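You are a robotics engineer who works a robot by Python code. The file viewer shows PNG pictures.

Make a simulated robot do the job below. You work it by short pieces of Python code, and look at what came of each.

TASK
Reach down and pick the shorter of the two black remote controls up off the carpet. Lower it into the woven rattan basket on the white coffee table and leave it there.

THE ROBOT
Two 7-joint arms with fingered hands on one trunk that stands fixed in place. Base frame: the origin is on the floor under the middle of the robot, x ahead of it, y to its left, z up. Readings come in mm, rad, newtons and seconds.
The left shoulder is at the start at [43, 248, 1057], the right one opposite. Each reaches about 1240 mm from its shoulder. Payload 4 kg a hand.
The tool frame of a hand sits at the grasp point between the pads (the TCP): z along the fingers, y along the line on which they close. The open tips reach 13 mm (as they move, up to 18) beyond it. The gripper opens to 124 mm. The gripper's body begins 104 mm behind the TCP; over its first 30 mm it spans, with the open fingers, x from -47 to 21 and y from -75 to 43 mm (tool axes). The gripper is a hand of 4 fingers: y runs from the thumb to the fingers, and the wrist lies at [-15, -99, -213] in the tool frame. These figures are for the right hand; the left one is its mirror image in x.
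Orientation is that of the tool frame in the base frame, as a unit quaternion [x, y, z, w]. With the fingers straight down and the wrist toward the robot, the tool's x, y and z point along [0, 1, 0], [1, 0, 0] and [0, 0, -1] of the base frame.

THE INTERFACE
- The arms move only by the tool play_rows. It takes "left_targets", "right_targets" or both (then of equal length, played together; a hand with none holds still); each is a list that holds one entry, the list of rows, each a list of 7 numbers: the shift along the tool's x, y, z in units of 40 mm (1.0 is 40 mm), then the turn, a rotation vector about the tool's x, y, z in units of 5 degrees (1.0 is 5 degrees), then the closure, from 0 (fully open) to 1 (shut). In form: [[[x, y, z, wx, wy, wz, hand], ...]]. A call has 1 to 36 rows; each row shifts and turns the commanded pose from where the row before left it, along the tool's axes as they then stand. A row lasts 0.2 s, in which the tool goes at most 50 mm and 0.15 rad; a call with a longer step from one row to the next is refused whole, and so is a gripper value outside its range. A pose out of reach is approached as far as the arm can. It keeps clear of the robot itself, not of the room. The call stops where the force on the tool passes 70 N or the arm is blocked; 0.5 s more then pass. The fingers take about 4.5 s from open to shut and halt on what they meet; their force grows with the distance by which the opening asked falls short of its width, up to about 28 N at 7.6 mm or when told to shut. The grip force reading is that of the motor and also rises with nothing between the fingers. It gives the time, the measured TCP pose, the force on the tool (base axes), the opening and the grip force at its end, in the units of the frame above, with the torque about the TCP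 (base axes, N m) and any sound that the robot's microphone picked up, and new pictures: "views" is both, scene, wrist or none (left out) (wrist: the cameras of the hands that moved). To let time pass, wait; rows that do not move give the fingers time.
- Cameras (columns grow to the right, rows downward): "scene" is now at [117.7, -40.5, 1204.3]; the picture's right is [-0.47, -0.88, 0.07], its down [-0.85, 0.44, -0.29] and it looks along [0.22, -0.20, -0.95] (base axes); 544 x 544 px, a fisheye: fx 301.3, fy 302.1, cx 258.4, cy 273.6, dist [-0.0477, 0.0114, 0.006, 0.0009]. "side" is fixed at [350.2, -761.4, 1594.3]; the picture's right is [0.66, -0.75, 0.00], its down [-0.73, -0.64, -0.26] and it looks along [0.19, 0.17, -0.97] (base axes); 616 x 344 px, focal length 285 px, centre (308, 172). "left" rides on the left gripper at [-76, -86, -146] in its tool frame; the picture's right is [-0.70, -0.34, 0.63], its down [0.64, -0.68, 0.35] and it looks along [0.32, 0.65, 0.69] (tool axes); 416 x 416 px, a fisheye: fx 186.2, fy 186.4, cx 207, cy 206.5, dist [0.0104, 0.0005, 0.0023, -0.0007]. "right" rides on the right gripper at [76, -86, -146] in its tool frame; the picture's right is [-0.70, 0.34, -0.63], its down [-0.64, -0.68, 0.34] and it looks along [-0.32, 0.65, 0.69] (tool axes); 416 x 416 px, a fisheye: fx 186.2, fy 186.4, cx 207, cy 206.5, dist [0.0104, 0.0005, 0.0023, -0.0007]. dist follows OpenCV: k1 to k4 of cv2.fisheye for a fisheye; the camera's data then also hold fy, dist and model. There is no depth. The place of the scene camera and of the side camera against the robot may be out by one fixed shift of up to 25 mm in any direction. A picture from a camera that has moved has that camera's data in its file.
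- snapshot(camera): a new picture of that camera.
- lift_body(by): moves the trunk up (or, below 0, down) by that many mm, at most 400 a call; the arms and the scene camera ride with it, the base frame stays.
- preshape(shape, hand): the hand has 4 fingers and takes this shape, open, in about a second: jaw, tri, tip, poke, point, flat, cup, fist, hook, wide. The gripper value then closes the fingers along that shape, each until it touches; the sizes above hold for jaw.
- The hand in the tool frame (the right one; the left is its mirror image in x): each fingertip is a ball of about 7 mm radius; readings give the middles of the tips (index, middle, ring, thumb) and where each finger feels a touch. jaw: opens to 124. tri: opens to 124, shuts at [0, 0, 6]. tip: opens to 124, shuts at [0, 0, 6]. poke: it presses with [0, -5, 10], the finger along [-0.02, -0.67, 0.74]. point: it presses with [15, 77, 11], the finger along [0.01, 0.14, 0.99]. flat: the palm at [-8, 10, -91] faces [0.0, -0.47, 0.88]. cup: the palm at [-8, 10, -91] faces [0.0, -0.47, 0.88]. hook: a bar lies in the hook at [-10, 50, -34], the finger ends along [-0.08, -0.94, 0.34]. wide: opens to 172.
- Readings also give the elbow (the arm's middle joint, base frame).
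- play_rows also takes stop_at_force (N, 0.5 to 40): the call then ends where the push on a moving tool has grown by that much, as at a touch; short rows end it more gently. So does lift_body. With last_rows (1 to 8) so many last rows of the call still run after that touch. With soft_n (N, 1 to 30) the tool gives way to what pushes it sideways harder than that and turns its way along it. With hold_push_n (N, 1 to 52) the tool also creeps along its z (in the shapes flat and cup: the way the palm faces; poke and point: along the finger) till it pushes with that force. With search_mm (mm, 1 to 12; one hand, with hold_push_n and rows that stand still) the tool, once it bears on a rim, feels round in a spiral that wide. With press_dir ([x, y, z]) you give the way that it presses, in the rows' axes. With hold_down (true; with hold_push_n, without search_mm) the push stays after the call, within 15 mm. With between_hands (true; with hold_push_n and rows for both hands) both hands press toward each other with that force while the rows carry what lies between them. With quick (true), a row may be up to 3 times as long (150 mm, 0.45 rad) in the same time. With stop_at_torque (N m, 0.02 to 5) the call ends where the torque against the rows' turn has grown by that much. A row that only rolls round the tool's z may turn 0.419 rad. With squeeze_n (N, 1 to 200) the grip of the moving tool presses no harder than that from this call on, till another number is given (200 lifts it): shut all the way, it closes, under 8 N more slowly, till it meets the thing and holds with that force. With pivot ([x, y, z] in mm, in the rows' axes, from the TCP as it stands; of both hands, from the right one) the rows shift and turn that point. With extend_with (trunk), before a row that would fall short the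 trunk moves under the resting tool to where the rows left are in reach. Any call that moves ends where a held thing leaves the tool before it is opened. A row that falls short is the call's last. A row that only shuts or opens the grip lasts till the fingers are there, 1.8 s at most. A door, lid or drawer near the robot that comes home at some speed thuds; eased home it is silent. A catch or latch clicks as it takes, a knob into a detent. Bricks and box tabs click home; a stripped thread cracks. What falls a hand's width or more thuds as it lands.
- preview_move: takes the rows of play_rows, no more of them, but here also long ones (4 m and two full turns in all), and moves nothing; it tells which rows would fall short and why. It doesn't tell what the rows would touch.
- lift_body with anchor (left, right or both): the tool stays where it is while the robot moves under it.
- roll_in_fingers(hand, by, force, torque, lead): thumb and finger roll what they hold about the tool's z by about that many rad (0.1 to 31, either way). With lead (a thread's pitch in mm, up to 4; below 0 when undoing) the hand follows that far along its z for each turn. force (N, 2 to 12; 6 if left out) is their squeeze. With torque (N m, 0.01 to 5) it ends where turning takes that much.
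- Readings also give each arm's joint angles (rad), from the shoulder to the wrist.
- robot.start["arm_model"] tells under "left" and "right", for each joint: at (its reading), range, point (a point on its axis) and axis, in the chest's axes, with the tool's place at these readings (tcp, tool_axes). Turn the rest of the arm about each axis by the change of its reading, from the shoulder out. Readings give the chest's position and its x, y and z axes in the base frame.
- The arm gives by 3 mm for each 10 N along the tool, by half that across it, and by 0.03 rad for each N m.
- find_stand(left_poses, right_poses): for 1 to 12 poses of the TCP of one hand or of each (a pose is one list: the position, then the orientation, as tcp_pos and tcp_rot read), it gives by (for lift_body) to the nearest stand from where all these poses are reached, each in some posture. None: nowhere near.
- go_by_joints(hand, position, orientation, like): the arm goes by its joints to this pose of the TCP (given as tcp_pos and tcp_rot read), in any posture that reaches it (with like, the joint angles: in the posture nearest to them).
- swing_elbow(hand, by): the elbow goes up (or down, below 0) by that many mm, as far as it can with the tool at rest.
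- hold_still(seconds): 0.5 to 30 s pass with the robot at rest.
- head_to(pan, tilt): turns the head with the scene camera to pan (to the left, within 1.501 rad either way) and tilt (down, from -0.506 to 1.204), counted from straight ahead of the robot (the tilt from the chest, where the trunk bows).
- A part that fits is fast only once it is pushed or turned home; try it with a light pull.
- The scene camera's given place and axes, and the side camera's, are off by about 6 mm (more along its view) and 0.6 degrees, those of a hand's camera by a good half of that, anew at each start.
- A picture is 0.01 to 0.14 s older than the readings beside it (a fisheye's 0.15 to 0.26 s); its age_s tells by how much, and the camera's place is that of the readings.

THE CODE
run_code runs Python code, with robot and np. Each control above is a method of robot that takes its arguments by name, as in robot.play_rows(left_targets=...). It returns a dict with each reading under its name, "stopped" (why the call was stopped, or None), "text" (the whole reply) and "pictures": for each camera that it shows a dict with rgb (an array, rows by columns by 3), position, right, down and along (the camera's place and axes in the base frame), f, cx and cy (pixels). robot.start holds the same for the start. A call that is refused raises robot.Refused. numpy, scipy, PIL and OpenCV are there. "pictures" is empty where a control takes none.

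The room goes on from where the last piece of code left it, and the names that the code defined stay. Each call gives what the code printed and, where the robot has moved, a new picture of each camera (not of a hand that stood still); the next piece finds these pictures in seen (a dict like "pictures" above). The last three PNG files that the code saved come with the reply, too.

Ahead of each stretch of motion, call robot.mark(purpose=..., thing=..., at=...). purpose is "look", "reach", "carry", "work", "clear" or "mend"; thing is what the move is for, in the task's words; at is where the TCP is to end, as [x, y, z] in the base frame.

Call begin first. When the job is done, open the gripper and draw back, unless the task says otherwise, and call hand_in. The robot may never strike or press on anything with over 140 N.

Request:
begin()

```text
The code runs in /workdir/runs/start0.
t: 0.0
left_tcp_pos: [706.9, -91.1, 761.4]
left_tcp_rot: [0.707, 0.707, 0.0, -0.002]
left_contact_force: [0.3, 0.6, -0.3]
left_ft_torque: [-0.01, -0.02, -0.03]
left_grip_width: 123.5
left_finger_force: 0.0
left_shape: jaw
left_fingertips: [[-7.9, 69.4, 4.7], [9.6, 68.9, 5.0], [26.1, 70.2, -0.3], [0.1, -69.4, 0.9]]
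left_joint angles: [1.031, 0.192, -0.932, 1.881, 0.307, -1.848, 1.002]
left_elbow: [451.7, 319.2, 741.4]
right_tcp_pos: [599.8, -639.0, 841.3]
right_tcp_rot: [0.708, 0.707, 0.001, 0.0]
right_contact_force: [0.7, -0.3, 0.8]
right_ft_torque: [0.0, 0.02, 0.01]
right_grip_width: 123.9
right_finger_force: 0.0
right_shape: jaw
right_fingertips: [[8.1, 68.2, 4.8], [-10.0, 69.1, 5.0], [-26.2, 70.1, -0.9], [0.2, -69.4, 0.9]]
right_joint angles: [0.271, 1.946, -0.4, 1.993, 1.501, -0.567, 0.49]
right_elbow: [57.4, -736.3, 1235.3]
trunk travel left (down, up): [-220.0, 257.0]
chest position: [8.1, -4.5, 1062.5]
chest axes: [[0.9867, 0.0007, -0.1628], [0.0, 1.0, 0.0042], [0.1628, -0.0041, 0.9866]]
head pan, tilt: [-0.501, 1.133]
at 0 s; pictures: scene, right, left, side
```

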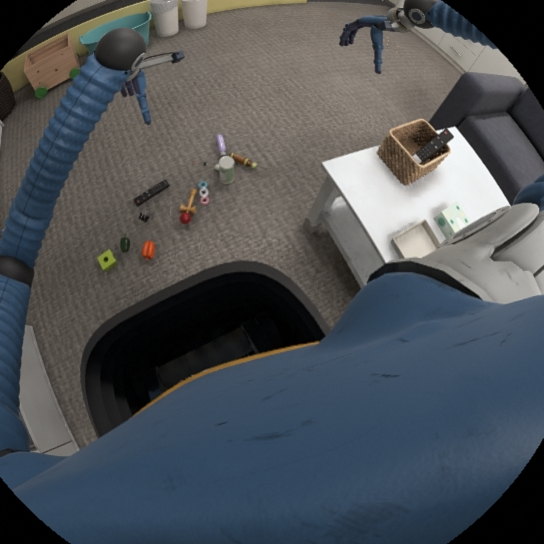

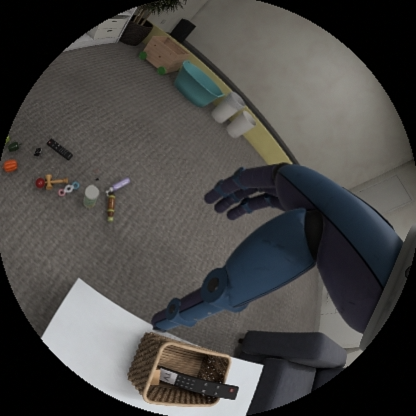

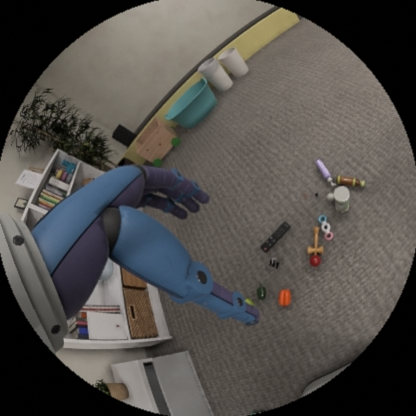

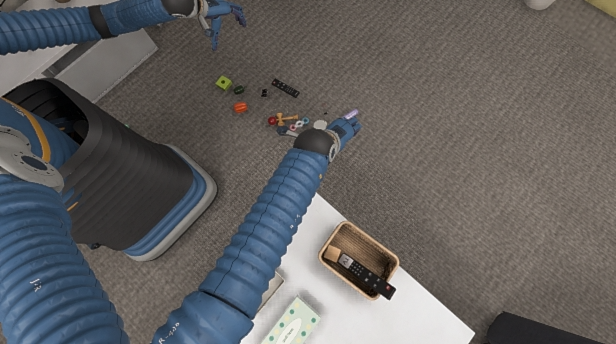

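```python
from PIL import Image
import cv2, os
S=robot.start
print(S.keys())
print(S['text'])
for k,p in S['pictures'].items():
    print(k,{a:b for a,b in p.items() if a!='rgb'})
def crop(p,box,scale,name):
    im=Image.fromarray(np.asarray(p['rgb']).astype(np.uint8)).crop(box)
    im=im.resize((int(im.width*scale),int(im.height*scale)),Image.BICUBIC)
    im.save(name)
P=S['pictures']
crop(P['scene'],(80,110,290,290),5,'a.png')
crop(P['side'],(200,50,420,320),4,'b.png')
crop(P['left'],(230,140,380,330),5,'c.png')
print(S['arm_model'])
```

```text
dict_keys(['stopped', 'text', 't', 'left_tcp_pos', 'left_tcp_rot', 'left_contact_force', 'left_ft_torque', 'left_grip_width', 'left_finger_force', 'left_shape', 'left_fingertips', 'left_joint angles', 'left_elbow', 'right_tcp_pos', 'right_tcp_rot', 'right_contact_force', 'right_ft_torque', 'right_grip_width', 'right_finger_force', 'right_shape', 'right_fingertips', 'right_joint angles', 'right_elbow', 'trunk travel left (down, up)', 'chest position', 'chest axes', 'head pan, tilt', 'pictures', 'arm_model'])
t: 0.0
left_tcp_pos: [706.9, -91.1, 761.4]
left_tcp_rot: [0.707, 0.707, 0.0, -0.002]
left_contact_force: [0.3, 0.6, -0.3]
left_ft_torque: [-0.01, -0.02, -0.03]
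left_grip_width: 123.5
left_finger_force: 0.0
left_shape: jaw
left_fingertips: [[-7.9, 69.4, 4.7], [9.6, 68.9, 5.0], [26.1, 70.2, -0.3], [0.1, -69.4, 0.9]]
left_joint angles: [1.031, 0.192, -0.932, 1.881, 0.307, -1.848, 1.002]
left_elbow: [451.7, 319.2, 741.4]
right_tcp_pos: [599.8, -639.0, 841.3]
right_tcp_rot: [0.708, 0.707, 0.001, 0.0]
right_contact_force: [0.7, -0.3, 0.8]
right_ft_torque: [0.0, 0.02, 0.01]
right_grip_width: 123.9
right_finger_force: 0.0
right_shape: jaw
right_fingertips: [[8.1, 68.2, 4.8], [-10.0, 69.1, 5.0], [-26.2, 70.1, -0.9], [0.2, -69.4, 0.9]]
right_joint angles: [0.271, 1.946, -0.4, 1.993, 1.501, -0.567, 0.49]
right_elbow: [57.4, -736.3, 1235.3]
trunk travel left (down, up): [-220.0, 257.0]
chest position: [8.1, -4.5, 1062.5]
chest axes: [[0.9867, 0.0007, -0.1628], [0.0, 1.0, 0.0042], [0.1628, -0.0041, 0.9866]]
head pan, tilt: [-0.501, 1.133]
scene {'position': array([ 117.7,  -40.5, 1204.3]), 'right': array([-0.4731, -0.8779,  0.0744]), 'down': array([-0.8529,  0.4353, -0.2881]), 'along': array([ 0.2206, -0.1998, -0.9547]), 'f': 301.3, 'cx': 258.4, 'cy': 273.6, 'fy': 302.1, 'dist': array([-0.0477,  0.0114,  0.006 ,  0.0009]), 'model': 'fisheye', 'age_s': 0.255}
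right {'position': array([ 513.9, -561.9,  985.2]), 'right': array([ 0.3358, -0.6969,  0.6337]), 'down': array([-0.6812, -0.6444, -0.3477]), 'along': array([ 0.6507, -0.3149, -0.691 ]), 'f': 186.2, 'cx': 207.0, 'cy': 206.5, 'fy': 186.4, 'dist': array([ 0.0104,  0.0005,  0.0023, -0.0007]), 'model': 'fisheye', 'age_s': 0.195}
left {'position': array([ 619.7, -166.7,  907.2]), 'right': array([-0.3382, -0.6955, -0.634 ]), 'down': array([-0.6818,  0.6455, -0.3444]), 'along': array([ 0.6487,  0.3158, -0.6924]), 'f': 186.2, 'cx': 207.0, 'cy': 206.5, 'fy': 186.4, 'dist': array([ 0.0104,  0.0005,  0.0023, -0.0007]), 'model': 'fisheye', 'age_s': 0.236}
side {'position': array([ 350.2, -761.4, 1594.3]), 'right': array([ 0.6577, -0.7533,  0.    ]), 'down': array([-0.7283, -0.6359, -0.2552]), 'along': array([ 0.1923,  0.1679, -0.9669]), 'f': 285.3, 'cx': 308.0, 'cy': 172.0, 'age_s': 0.083}
{'left': {'at': [1.03201, 0.19268, -0.93235, 1.88164, 0.30735, -1.84848, 1.00252], 'range': [[-1.15192, 2.96706], [-0.40143, 2.56563], [-2.56563, 2.56563], [0.03491, 2.51327], [-2.86234, 2.86234], [-2.00713, 2.00713], [-3.00197, 3.00197]], 'point': [[35.3, 167.2, 0.8], [35.4, 252.5, 0.4], [167.1, 282.0, -77.7], [490.5, 322.0, -244.0], [548.8, 195.8, -169.0], [599.8, -67.5, 17.1], [639.7, -67.8, -20.7]], 'axis': [[-0.0007, -1.0, 0.0041], [0.5094, 0.0032, 0.8605], [-0.8447, -0.1889, 0.5007], [-0.3112, -0.5878, -0.7467], [-0.1562, 0.8067, -0.5699], [-0.5802, -0.5419, -0.608], [-0.726, 0.0056, 0.6877]], 'slides': [False, False, False, False, False, False, False], 'tcp': [732.8, -84.0, -176.6], 'tool_axes': [[0.0009, 1.0, -0.0071], [0.9861, 0.0003, 0.1659], [0.1659, -0.0072, -0.9861]]}, 'right': {'at': [0.27035, 1.94587, -0.39985, 1.99317, 1.50081, -0.56723, 0.49079], 'range': [[-1.15192, 2.96706], [-0.40143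, 2.56563], [-2.56563, 2.56563], [0.03491, 2.51327], [-2.86234, 2.86234], [-2.00713, 2.00713], [-3.00197, 3.00197]], 'point': [[35.1, -158.3, 2.1], [35.0, -243.6, 2.5], [19.4, -388.6, 58.1], [19.0, -731.9, 184.2], [174.7, -726.7, 158.4], [481.3, -645.2, 81.5], [521.3, -645.6, 43.8]], 'axis': [[-0.0007, -1.0, 0.0041], [-0.9625, -0.0005, -0.2712], [-0.1, -0.929, 0.3564], [0.1424, 0.3412, 0.9292], [0.9392, 0.2497, -0.2357], [0.3216, -0.8801, 0.3491], [0.7276, -0.0063, -0.686]], 'slides': [False, False, False, False, False, False, False], 'tcp': [614.8, -631.8, -112.1], 'tool_axes': [[0.0019, 1.0, -0.0071], [0.9858, -0.0007, 0.1682], [0.1682, -0.0073, -0.9857]]}}
at 0 s; pictures: a.png, b.png, c.png
```

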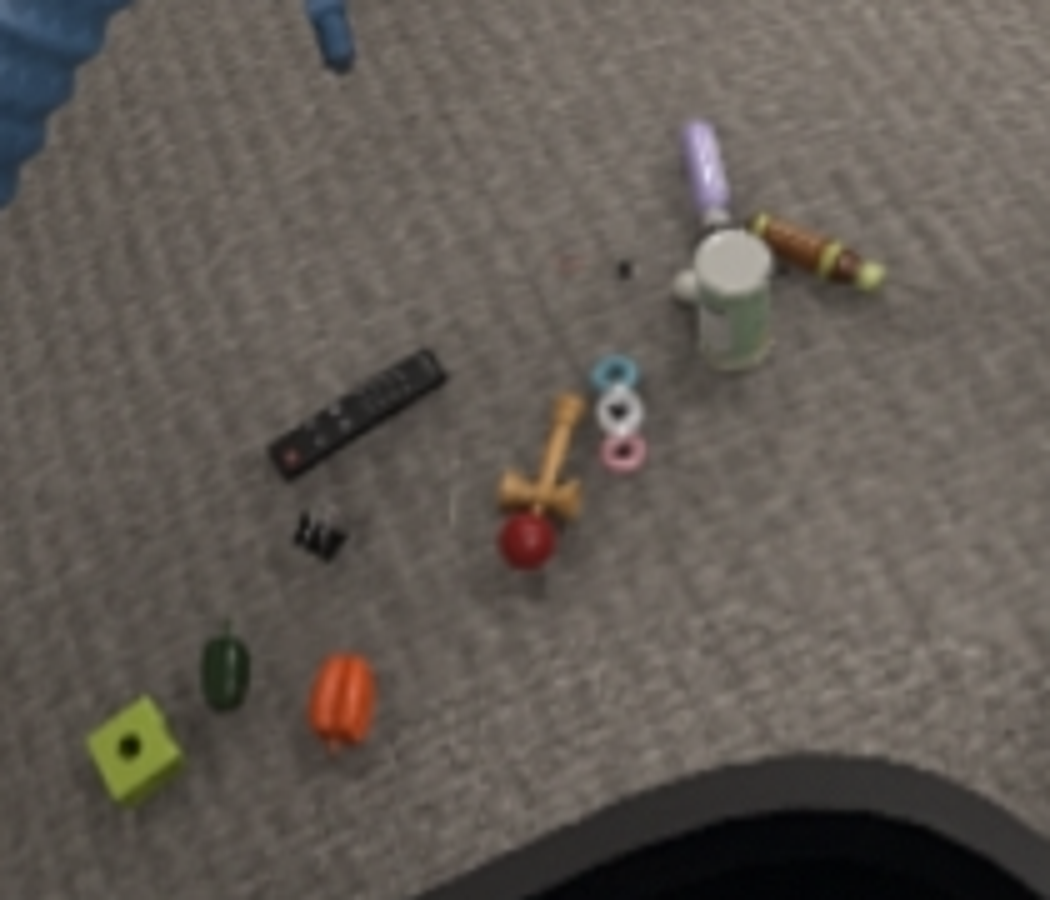

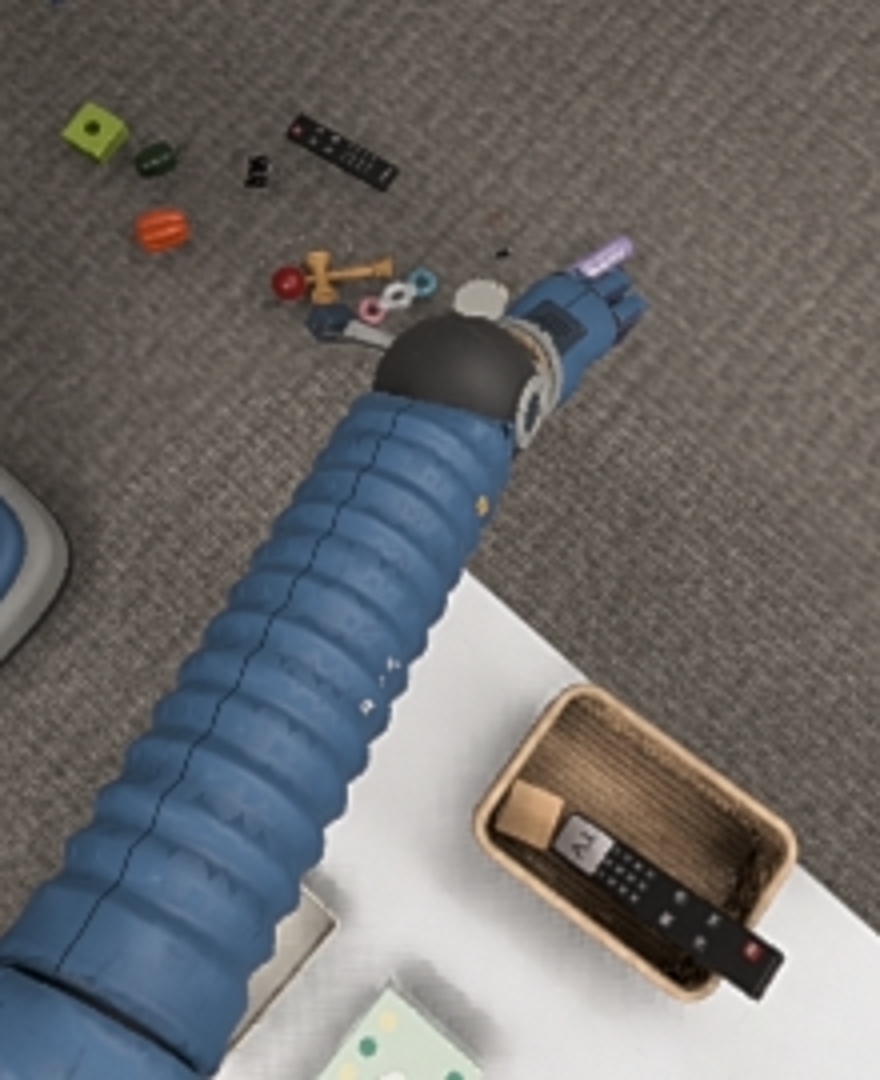

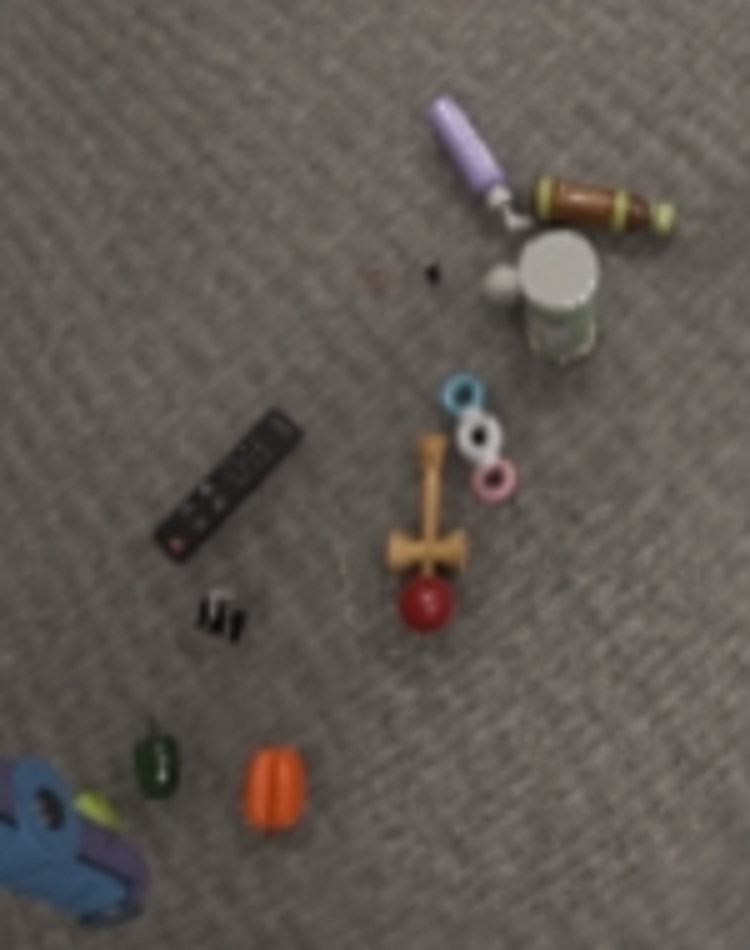

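```python
from scipy.spatial.transform import Rotation as R
from scipy.optimize import least_squares
from PIL import ImageDraw
def ray(p,u,v):
    f=p['f']; fy=p.get('fy',f)
    x=(u-p['cx'])/f; y=(v-p['cy'])/fy
    if p.get('model')=='fisheye':
        k=p['dist']; td=np.hypot(x,y); t=td
        for i in range(30):
            t=t-(t*(1+k[0]*t**2+k[1]*t**4+k[2]*t**6+k[3]*t**8)-td)/(1+3*k[0]*t**2+5*k[1]*t**4+7*k[2]*t**6+9*k[3]*t**8)
        s=np.sin(t)/max(td,1e-9)
        d=np.array([x*s,y*s,np.cos(t)])
    else:
        d=np.array([x,y,1.]); d/=np.linalg.norm(d)
    w=d[0]*np.array(p['right'])+d[1]*np.array(p['down'])+d[2]*np.array(p['along'])
    return np.array(p['position'],float), w/np.linalg.norm(w)
def proj(p,X):
    d=np.array(X,float)-np.array(p['position'])
    c=np.array([d@p['right'],d@p['down'],d@p['along']])
    f=p['f']; fy=p.get('fy',f)
    if p.get('model')=='fisheye':
        k=p['dist']; r=np.hypot(c[0],c[1]); t=np.arctan2(r,c[2])
        td=t*(1+k[0]*t**2+k[1]*t**4+k[2]*t**6+k[3]*t**8)
        x,y=c[:2]/max(r,1e-9)*td
    else: x,y=c[:2]/c[2]
    return np.array([p['cx']+f*x,p['cy']+fy*y])
def onz(p,u,v,z):
    o,d=ray(p,u,v); return o+d*(z-o[2])/d[2]
def tri(obs):
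    A=np.zeros((3,3));b=np.zeros(3);rs=[]
    for p,u,v in obs:
        o,d=ray(p,u,v); M=np.eye(3)-np.outer(d,d); A+=M;b+=M@o; rs.append((o,M))
    X=np.linalg.solve(A,b)
    return X,[round(float(np.linalg.norm(M@(X-o))),1) for o,M in rs]
np.set_printoptions(precision=1,suppress=True)
def uc(box,s,x,y): return (box[0]+x/s-0.5, box[1]+y/s-0.5)
for nm,box,s,pts in [('scene',(80,110),5,[(268,452),(289,481),(448,378),(428,349),(320,537)]),('side',(200,50),4,[(301,114),(287,134),(387,191),(399,169),(257,171)]),('left',(230,140),5,[(154,538),(180,563),(303,432),(279,407),(222,617)])]:
    W=[onz(P[nm],*uc(box,s,*q),15) for q in pts]
    print(nm,np.array(W), np.linalg.norm((W[0]+W[1]-W[2]-W[3])/2),np.linalg.norm(W[0]-W[1]),np.linalg.norm(W[2]-W[3]))
crop(P['scene'],(360,100,480,200),8,'a.png')
crop(P['right'],(115,315,255,415),7,'b.png')
crop(P['side'],(305,205,415,315),8,'c.png')
```

```text
scene [[ 986.1   70.1   15. ]
 [ 943.6   60.7   15. ]
 [ 973.3 -117.6   15. ]
 [1016.3 -111.7   15. ]
 [ 870.3   52.2   15. ]] 182.55656291109187 43.533642727876924 43.403778781308496
side [[ 986.4   70.8   15. ]
 [ 946.1   63.2   15. ]
 [ 974.9 -120.    15. ]
 [1015.3 -108.8   15. ]
 [ 868.4   54.2   15. ]] 183.73037698498257 40.99362368059137 41.92514078948871
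left [[ 984.5   70.    15. ]
 [ 944.4   60.    15. ]
 [ 973.6 -119.6   15. ]
 [1011.9 -115.3   15. ]
 [ 870.7   51.6   15. ]] 184.6472562653919 41.324149673989375 38.51127305712601
at 0 s; pictures: a.png, b.png, c.png
```

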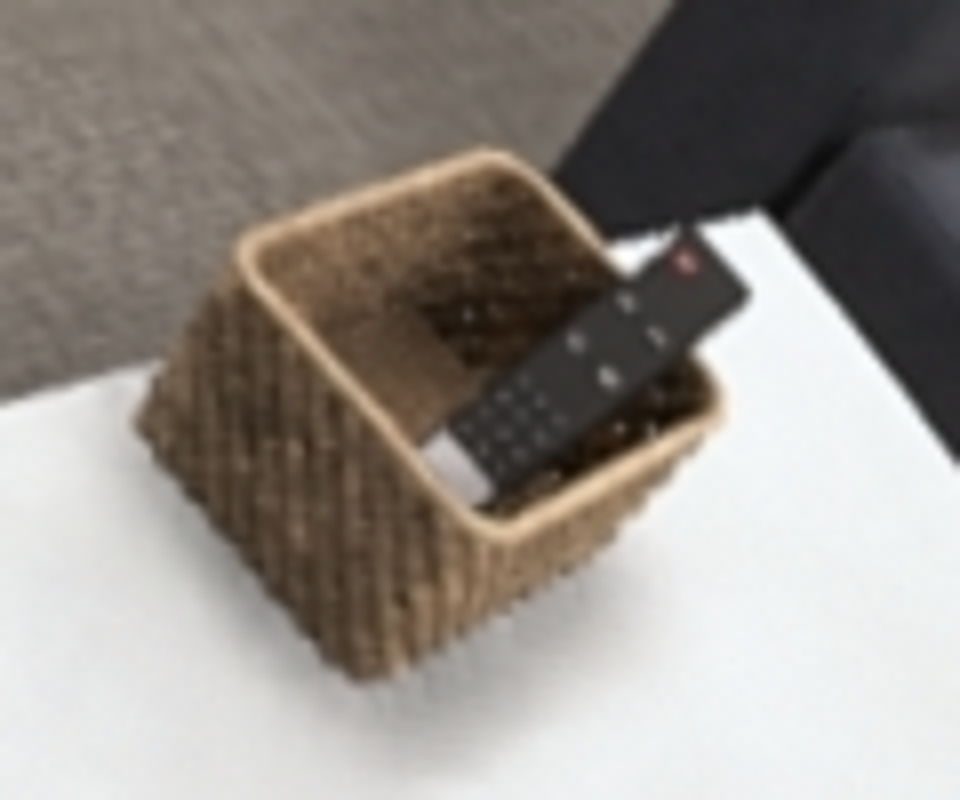

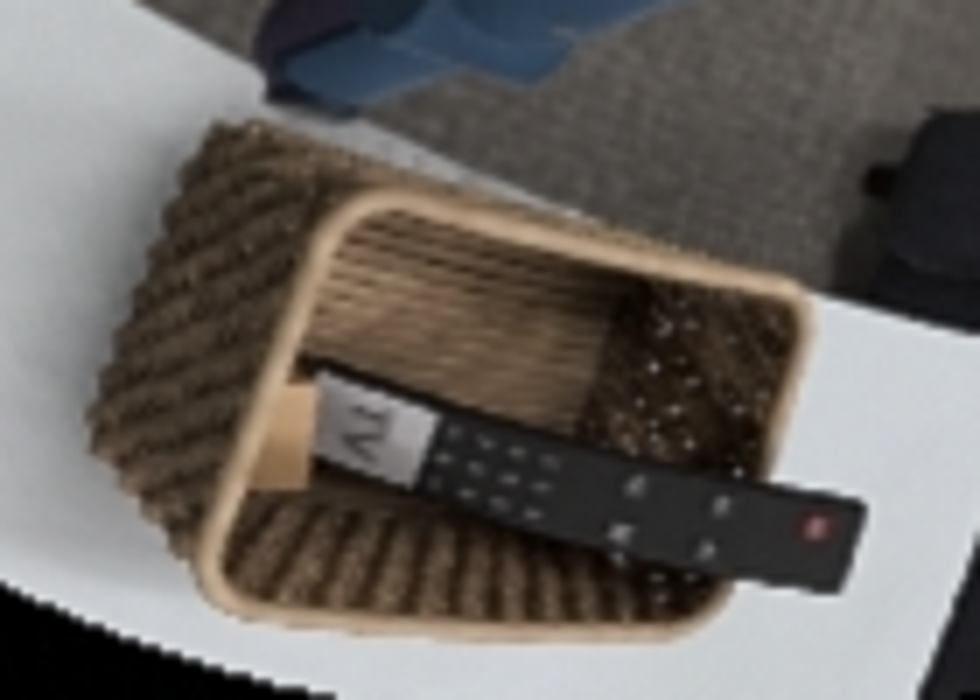

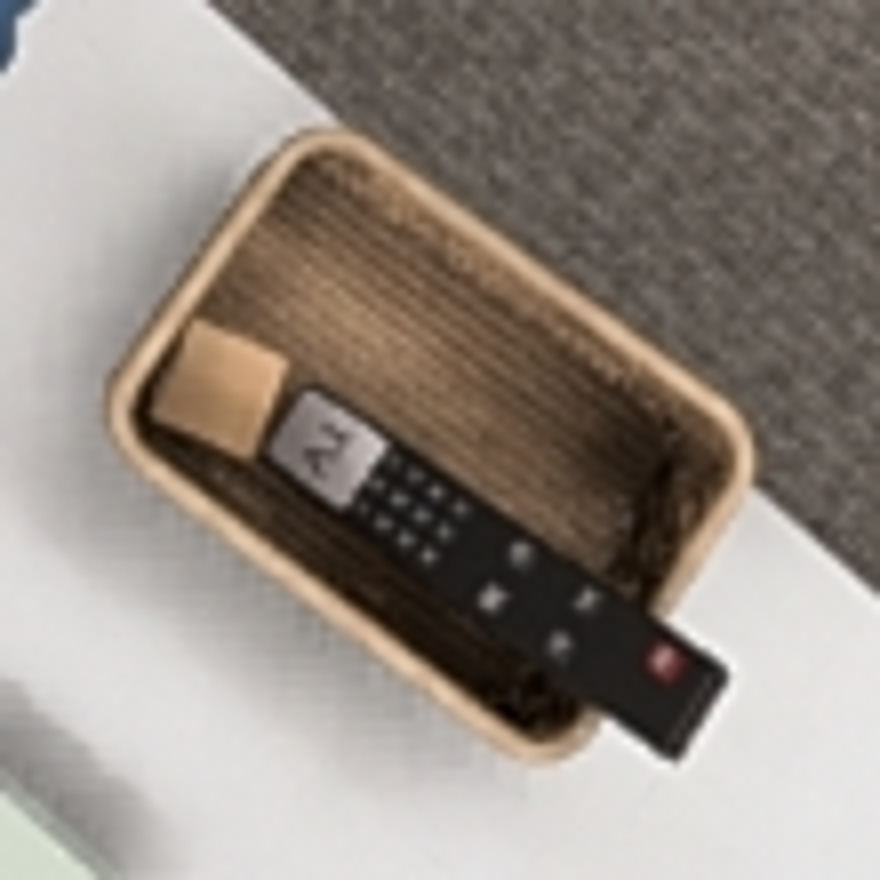

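```python
def sc(x,y): return (P['scene'],*uc((360,100),8,x,y))
def rt(x,y): return (P['right'],*uc((115,315),7,x,y))
def sd(x,y): return (P['side'],*uc((305,205),8,x,y))
pts={'A':[sc(245,252),rt(355,205),sd(322,137)],'B':[sc(495,158),rt(805,295),sd(745,450)],'C':[sc(718,410),rt(700,622),sd(545,755)],'D':[sc(500,533),rt(215,595),sd(118,415)],
'red':[sc(684,262),rt(816,527),sd(665,662)],'topR':[sc(688,224),rt(866,503),sd(730,675)],'topL':[sc(752,295),rt(842,592),sd(678,762)],
'low1':[rt(320,370),sd(310,390)],'low2':[rt(313,452),sd(270,455)],'lab1':[sc(442,432),rt(440,415),sd(388,442)],'lab2':[sc(492,497),rt(415,487),sd(343,510)],
'cube1':[rt(316,388),sd(288,360)],'cube2':[rt(308,488),sd(252,460)],
'baseA':[sc(135,425),rt(225,122)],'baseD':[sc(360,685),rt(88,435)]}
for k,o in pts.items(): print(k,*tri(o))
print('table corner',*tri([(P['scene'],322,162),(P['right'],79,278),(P['side'],316.5,192)]))
crop(P['scene'],(300,60,544,300),4,'a.png')
crop(P['side'],(230,170,490,344),4,'b.png')
```

```text
A [ 496.8 -801.6  576.1] [5.3, 8.0, 4.7]
B [  517.2 -1021.5   572.7] [9.0, 9.4, 1.3]
C [  360.2 -1030.6   573.9] [10.1, 11.5, 6.5]
D [ 343.6 -811.3  580.5] [7.2, 8.6, 9.5]
red [  419.9 -1036.3   609.7] [8.2, 9.3, 5.4]
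topR [  434.2 -1056.8   614.7] [8.4, 9.1, 4.1]
topL [  392.1 -1060.7   615.2] [9.1, 10.1, 6.6]
low1 [ 416.6 -871.6  499.7] [3.6, 3.6]
low2 [ 383.1 -875.   513.5] [2.4, 2.4]
lab1 [ 419.2 -913.7  510.4] [8.3, 10.6, 5.7]
lab2 [ 383.1 -917.7  507.5] [8.9, 11.2, 5.8]
cube1 [ 417.1 -851.9  534.4] [4.6, 4.6]
cube2 [ 374.4 -867.4  533.4] [3.8, 3.8]
baseA [ 498.1 -807.1  444.2] [6.5, 6.5]
baseD [ 341.3 -812.9  450.2] [3.7, 3.7]
table corner [ 543.3 -602.3  399. ] [15.7, 35.3, 36.6]
at 0 s; pictures: a.png, b.png
```

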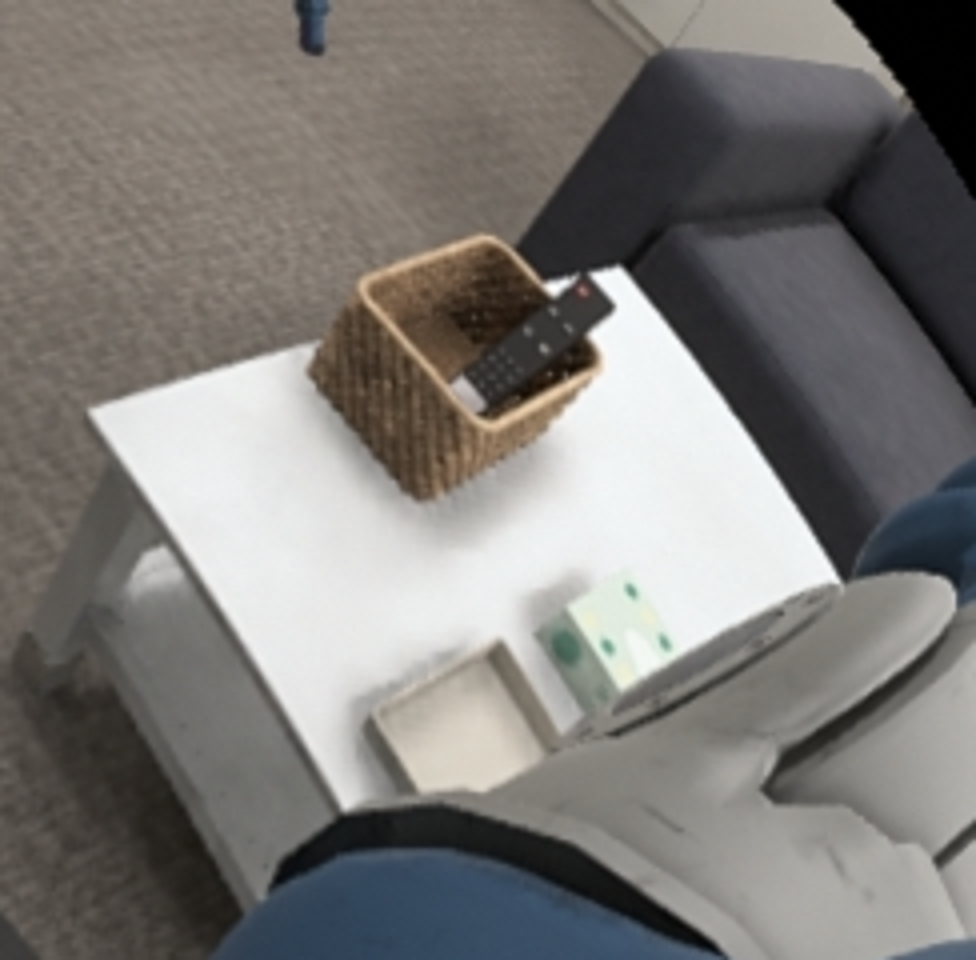

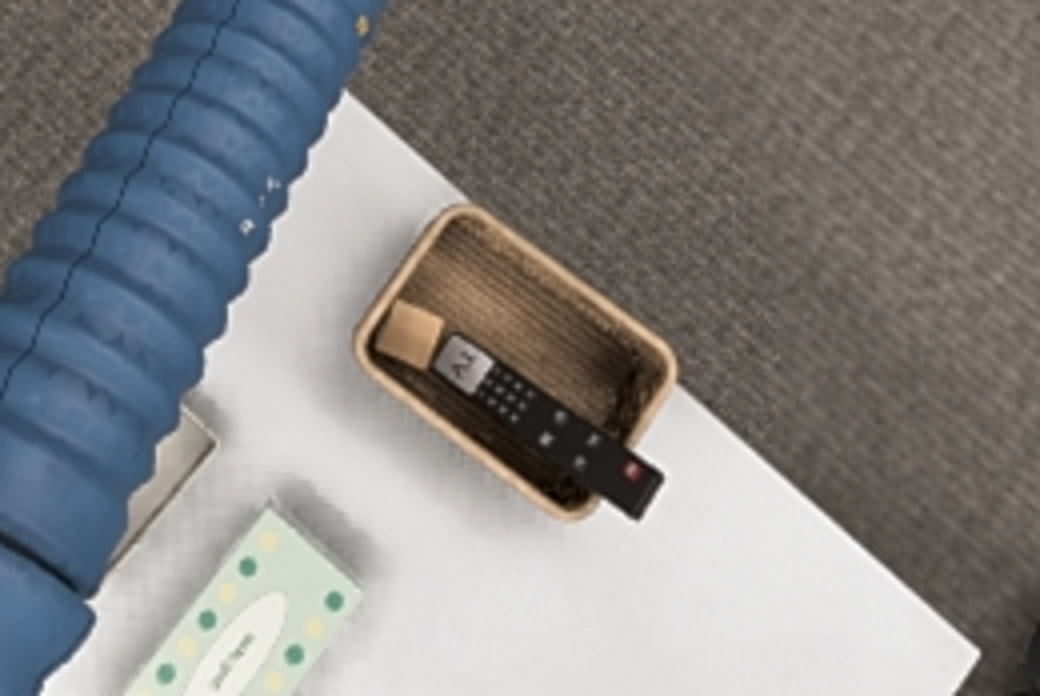

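```python
R0=R.from_matrix(np.array([[0,1,0],[1,0,0],[0,0,-1.]]).T)
def ori(yaw,roll=0,pitch=0):
    # roll about tool x, pitch about tool y (deg)
    return R.from_euler('z',yaw,degrees=True)*R0*R.from_euler('x',roll,degrees=True)*R.from_euler('y',pitch,degrees=True)
g=[972,20,12]+list(ori(9).as_quat())
pl=[455,-850,500]+list(ori(5).as_quat())
for poses in ([g],[pl],[g,pl]):
    try:
        r=robot.find_stand(right_poses=poses); print(r['text'])
    except Exception as e: print(e)
crop(P['right'],(0,125,145,235),7,'a.png')
crop(P['scene'],(325,0,455,90),8,'b.png')
crop(P['side'],(150,0,260,60),9,'c.png')
```

```text
by: None
by: 0.0
by: None
at 0 s; pictures: scene, side, a.png, b.png, c.png
```

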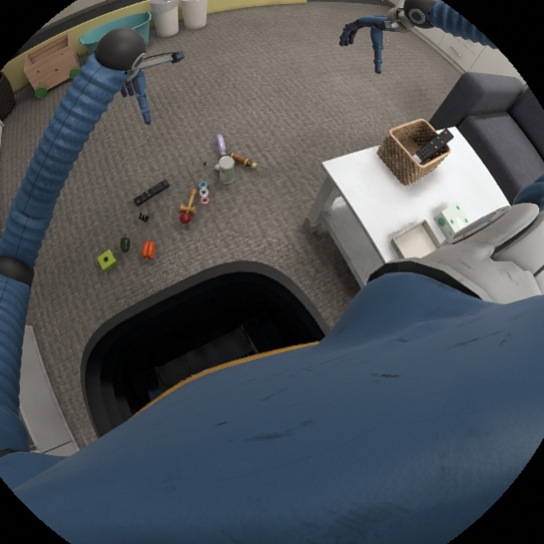

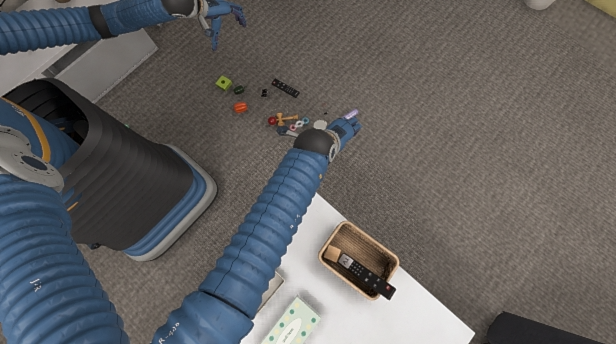

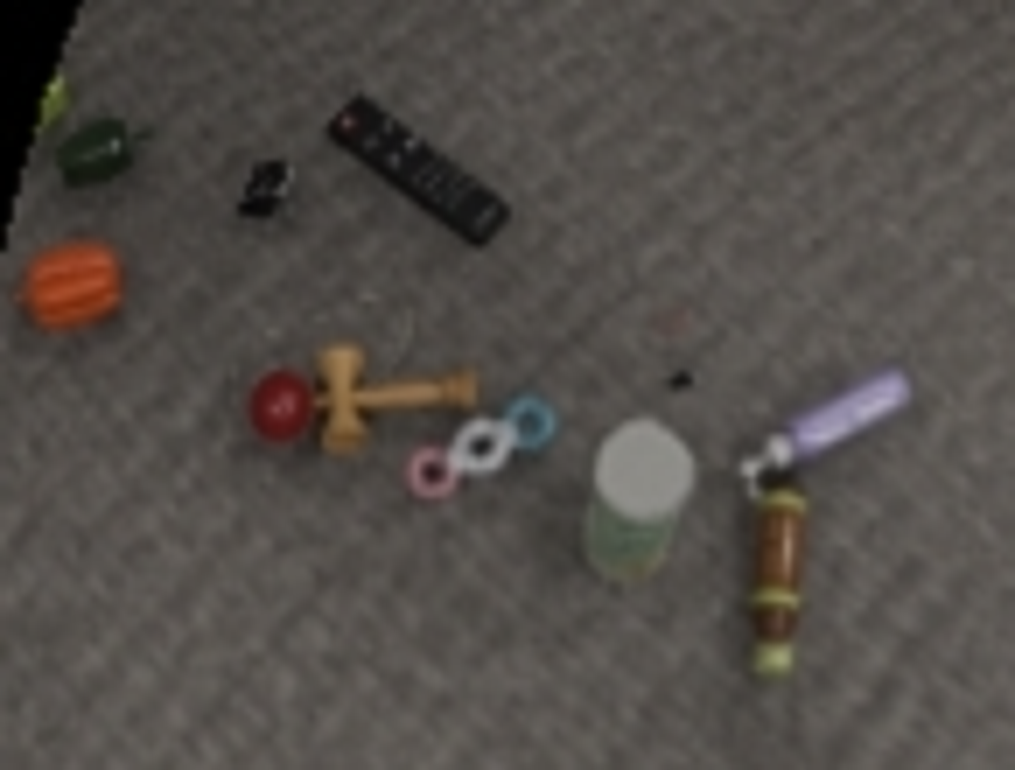

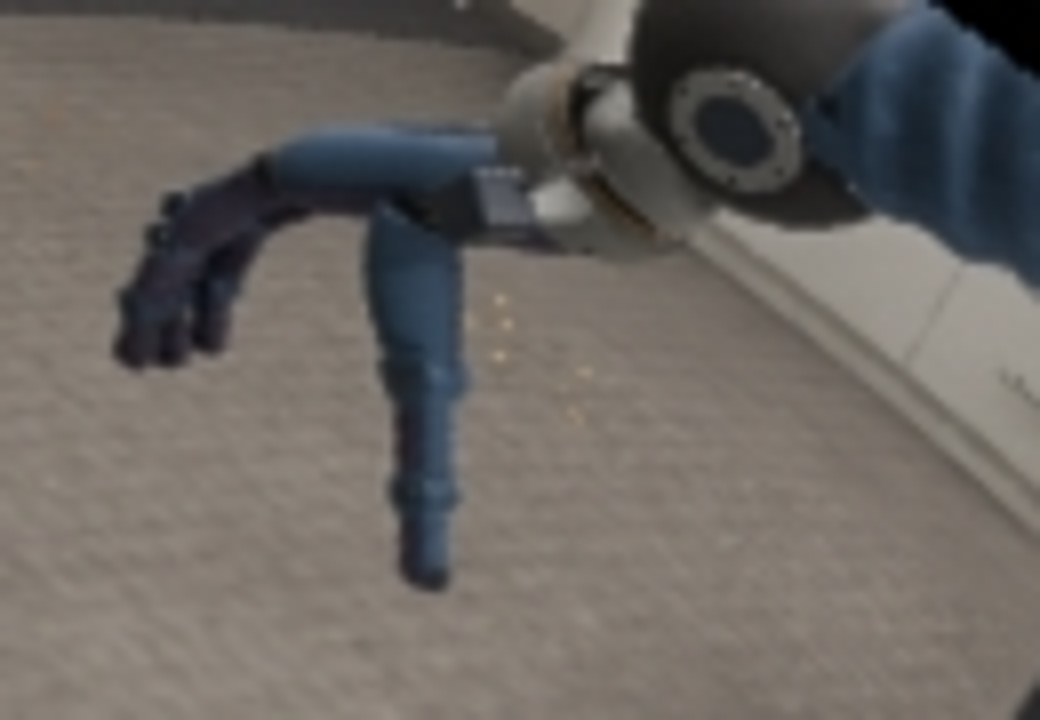

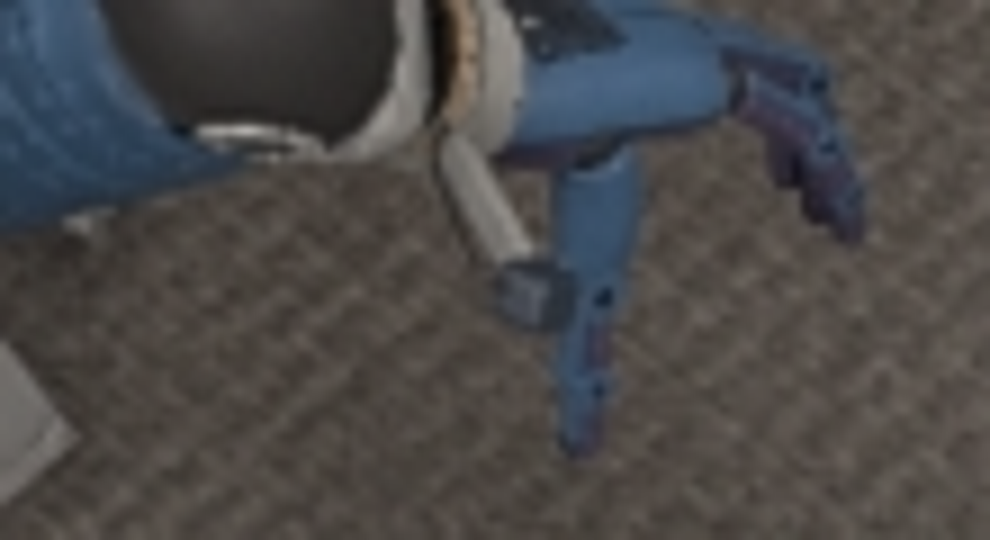

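```python
import time
def fs(hand,pos,rot):
    r=robot.find_stand(**{hand+'_poses':[list(map(float,pos))+list(map(float,rot.as_quat()))]})
    return r.get('by')
cen=np.array([979.5,-25.]); ax=np.array([-0.158,0.987])
t0=time.time()
for hand in ('right','left'):
    for s in (50,0,-50):
        p=list(cen+ax*s)+[14]
        print(hand,s,[(roll,fs(hand,p,ori(9,roll))) for roll in (0,-5,-10,-15,-25)],round(time.time()-t0))
for yaw in (5,-175):
    for pitch in (0,-20,20,-40,40):
        print('left place',yaw,pitch,fs('left',[455,-850,500],ori(yaw,0,pitch)))
```

```text
right 50 [(0, None), (-5, None), (-10, None), (-15, None), (-25, None)] 0
right 0 [(0, None), (-5, None), (-10, None), (-15, None), (-25, None)] 1
right -50 [(0, None), (-5, None), (-10, None), (-15, None), (-25, None)] 1
left 50 [(0, None), (-5, None), (-10, None), (-15, None), (-25, None)] 1
left 0 [(0, None), (-5, None), (-10, None), (-15, None), (-25, None)] 1
left -50 [(0, None), (-5, None), (-10, None), (-15, None), (-25, None)] 2
left place 5 0 None
left place 5 -20 None
left place 5 20 None
left place 5 -40 None
left place 5 40 None
left place -175 0 None
left place -175 -20 None
left place -175 20 None
left place -175 -40 None
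left place -175 40 None
at 0 s; pictures: scene, side
```

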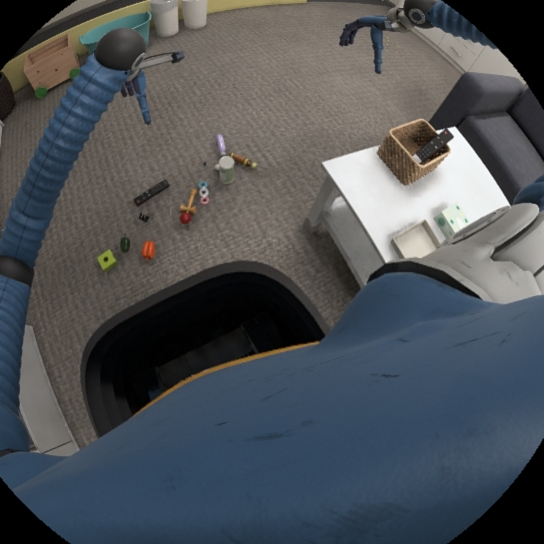

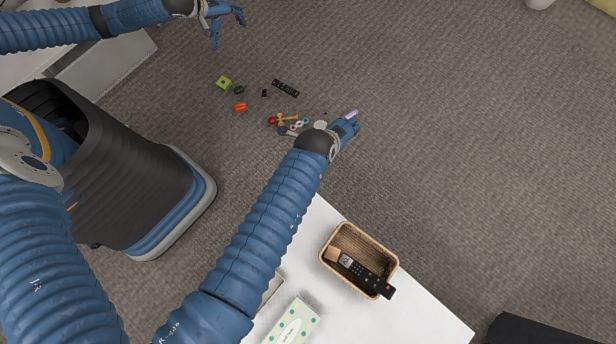

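```python
for z in (14,60,120,200,300,400):
    print(z,[(x,fs('right',[x,-25,z],ori(9))) for x in (500,600,700,800,850,900,950,980)])
def pose(r,hand='right'):
    return np.array(r[hand+'_tcp_pos'],float),R.from_quat(r[hand+'_tcp_rot'])
def row(p0,r0,p1,r1,g):
    d=r0.inv().apply(np.array(p1)-np.array(p0))/40
    w=(r0.inv()*r1).as_rotvec(degrees=True)/5
    return [float(x) for x in (*d,*w,g)]
p0,r0=pose(S)
r=robot.preview_move(right_targets=[[row(p0,r0,[979.5,-25,14],ori(9),0)]])
print(r['text'])
```

```text
14 [(500, -100.0), (600, -200.0), (700, -200.0), (800, -200.0), (850, -200.0), (900, None), (950, None), (980, None)]
60 [(500, -100.0), (600, -200.0), (700, -200.0), (800, -100.0), (850, None), (900, None), (950, None), (980, None)]
120 [(500, -100.0), (600, -100.0), (700, -100.0), (800, -100.0), (850, -100.0), (900, None), (950, None), (980, -200.0)]
200 [(500, 0.0), (600, -100.0), (700, -100.0), (800, -100.0), (850, -100.0), (900, -100.0), (950, -200.0), (980, -200.0)]
300 [(500, 0.0), (600, 0.0), (700, 0.0), (800, -100.0), (850, 0.0), (900, -200.0), (950, -200.0), (980, -200.0)]
400 [(500, 0.0), (600, 0.0), (700, 0.0), (800, 0.0), (850, 0.0), (900, -200.0), (950, -200.0), (980, -200.0)]
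right hand would fall short: row 1 (row 1: the arm is stretched; short by 232.0 mm and 0.035 rad; no clear posture reaches the last pose from here; with extend_with the robot looks for a place from which the rows are in reach)
right fingertips at the last pose, as now bent (base frame): [[1046.0, -6.0, 10.0], [1048.0, -23.0, 10.0], [1052.0, -40.0, 15.0], [911.0, -36.0, 14.0]]
at 0 s; pictures: scene, side
```

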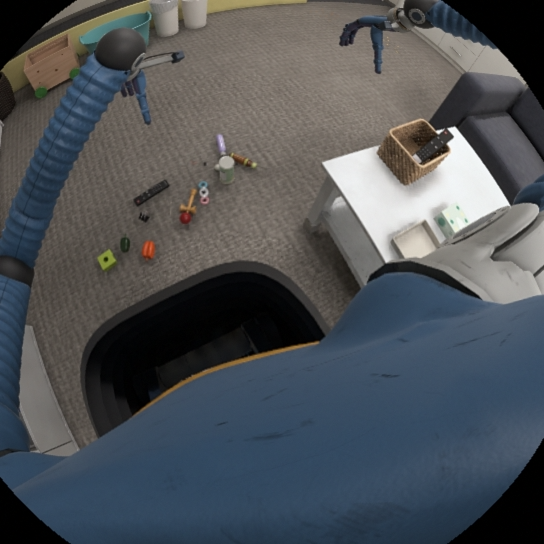

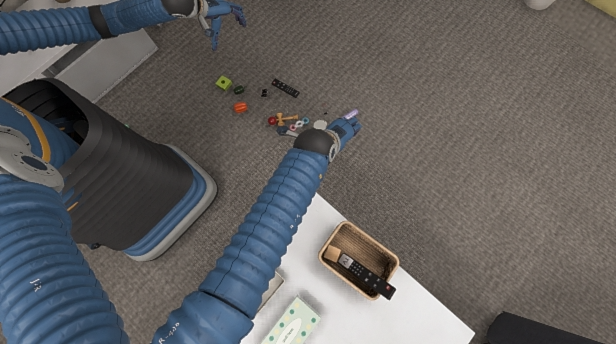

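```python
for y,yaw in ((-470,-9),(-248,0)):
  for z in (14,60,120):
    print(y,z,[(x,fs('right',[x,y,z],ori(yaw))) for x in (700,750,800,850,900,950,980,1010,1040,1080,1120,1160)])
for z in (14,60,120):
    print('left',z,[(x,fs('left',[x,25,z],ori(9))) for x in (700,750,800,850,900,930,950,972,1010,1040,1080,1120)])
```

```text
-470 14 [(700, -200.0), (750, -200.0), (800, -200.0), (850, -200.0), (900, -200.0), (950, None), (980, None), (1010, None), (1040, None), (1080, None), (1120, None), (1160, None)]
-470 60 [(700, -200.0), (750, -200.0), (800, -200.0), (850, -200.0), (900, -200.0), (950, -200.0), (980, None), (1010, None), (1040, None), (1080, None), (1120, None), (1160, None)]
-470 120 [(700, -200.0), (750, -200.0), (800, -200.0), (850, -200.0), (900, -200.0), (950, -200.0), (980, -200.0), (1010, None), (1040, None), (1080, None), (1120, None), (1160, None)]
-248 14 [(700, -200.0), (750, -200.0), (800, -200.0), (850, -200.0), (900, -200.0), (950, None), (980, None), (1010, None), (1040, None), (1080, None), (1120, None), (1160, None)]
-248 60 [(700, -200.0), (750, -200.0), (800, -200.0), (850, -200.0), (900, -200.0), (950, -200.0), (980, -200.0), (1010, None), (1040, None), (1080, None), (1120, None), (1160, None)]
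-248 120 [(700, -100.0), (750, -200.0), (800, -200.0), (850, -200.0), (900, -200.0), (950, -200.0), (980, -200.0), (1010, -200.0), (1040, None), (1080, None), (1120, None), (1160, None)]
left 14 [(700, -200.0), (750, -200.0), (800, -200.0), (850, -200.0), (900, -200.0), (930, None), (950, None), (972, None), (1010, None), (1040, None), (1080, None), (1120, None)]
left 60 [(700, -200.0), (750, -200.0), (800, -200.0), (850, -200.0), (900, -200.0), (930, -200.0), (950, -200.0), (972, None), (1010, None), (1040, None), (1080, None), (1120, None)]
left 120 [(700, -200.0), (750, -200.0), (800, -200.0), (850, -200.0), (900, -200.0), (930, -200.0), (950, -200.0), (972, -200.0), (1010, None), (1040, None), (1080, None), (1120, None)]
at 0 s; pictures: scene, side
```

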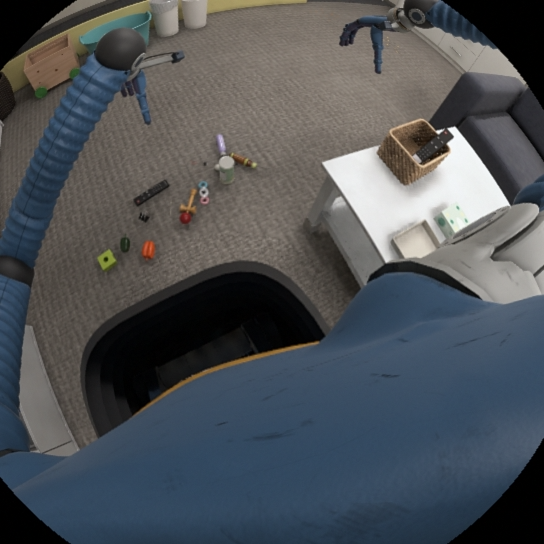

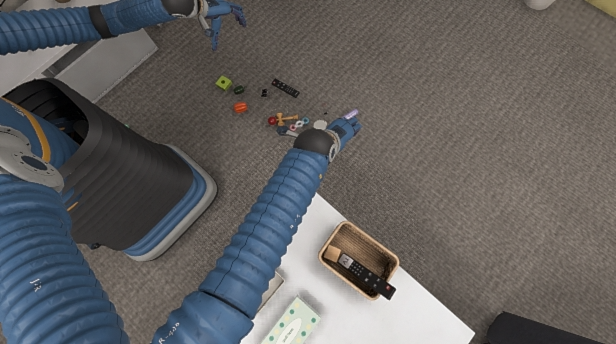

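```python
W_T=np.array([-15,-99,-213.])
rr=ori(0,-10)
def boundary(level,c,d):
    lo,hi=800,1300
    for i in range(9):
        m=(lo+hi)/2
        tcp=c+d*m-rr.apply(W_T)
        b=fs('right',tcp,rr)
        if b is not None and level<=b<=0: lo=m
        else: hi=m
    return c+d*lo
t0=time.time()
for level in (0,-100,-200):
    c=np.array([43,-248,1057+level]); pts=[]
    for el in (20,30,40,50,60):
        for az in (0,-25):
            d=np.array([np.cos(np.radians(el))*np.cos(np.radians(az)),np.cos(np.radians(el))*np.sin(np.radians(az)),-np.sin(np.radians(el))])
            pts.append(boundary(level,c,d))
    pts=np.array(pts)
    print(level,np.linalg.norm(pts-c,axis=1))
    f=least_squares(lambda x:np.linalg.norm(pts-[x[0],-248,x[1]],axis=1)-x[2],[43,1057+level,1000],loss='soft_l1')
    print(f.x,f.fun,time.time()-t0)
```

```text
0 [809.8 809.8 810.7 810.7 810.7 810.7 810.7 810.7 810.7 810.7]
[  45.9 1053.1  806.1] [-0.4 -0.1  0.2  0.5 -0.   0.2 -0.2  0.  -0.1  0. ] 4.3195977210998535
-100 [841.  838.1 841.  839.1 840.  838.1 838.1 837.1 836.1 834.2]
[ 70.3 943.4 810.6] [ 0.1 -0.3  0.   0.3 -0.1 -0.1 -0.3  0.4  0.3 -0.3] 8.932582378387451
-200 [1022.7 1016.8 1023.6 1018.8 1022.7 1017.8 1019.7 1015.8 1013.9 1010.9]
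[103.6 821.5 953.6] [ 0.1 -0.1 -0.2  0.2 -0.1 -0.3  0.3  0.3 -0.1 -0.1] 13.786651372909546
at 0 s; pictures: scene, side
```

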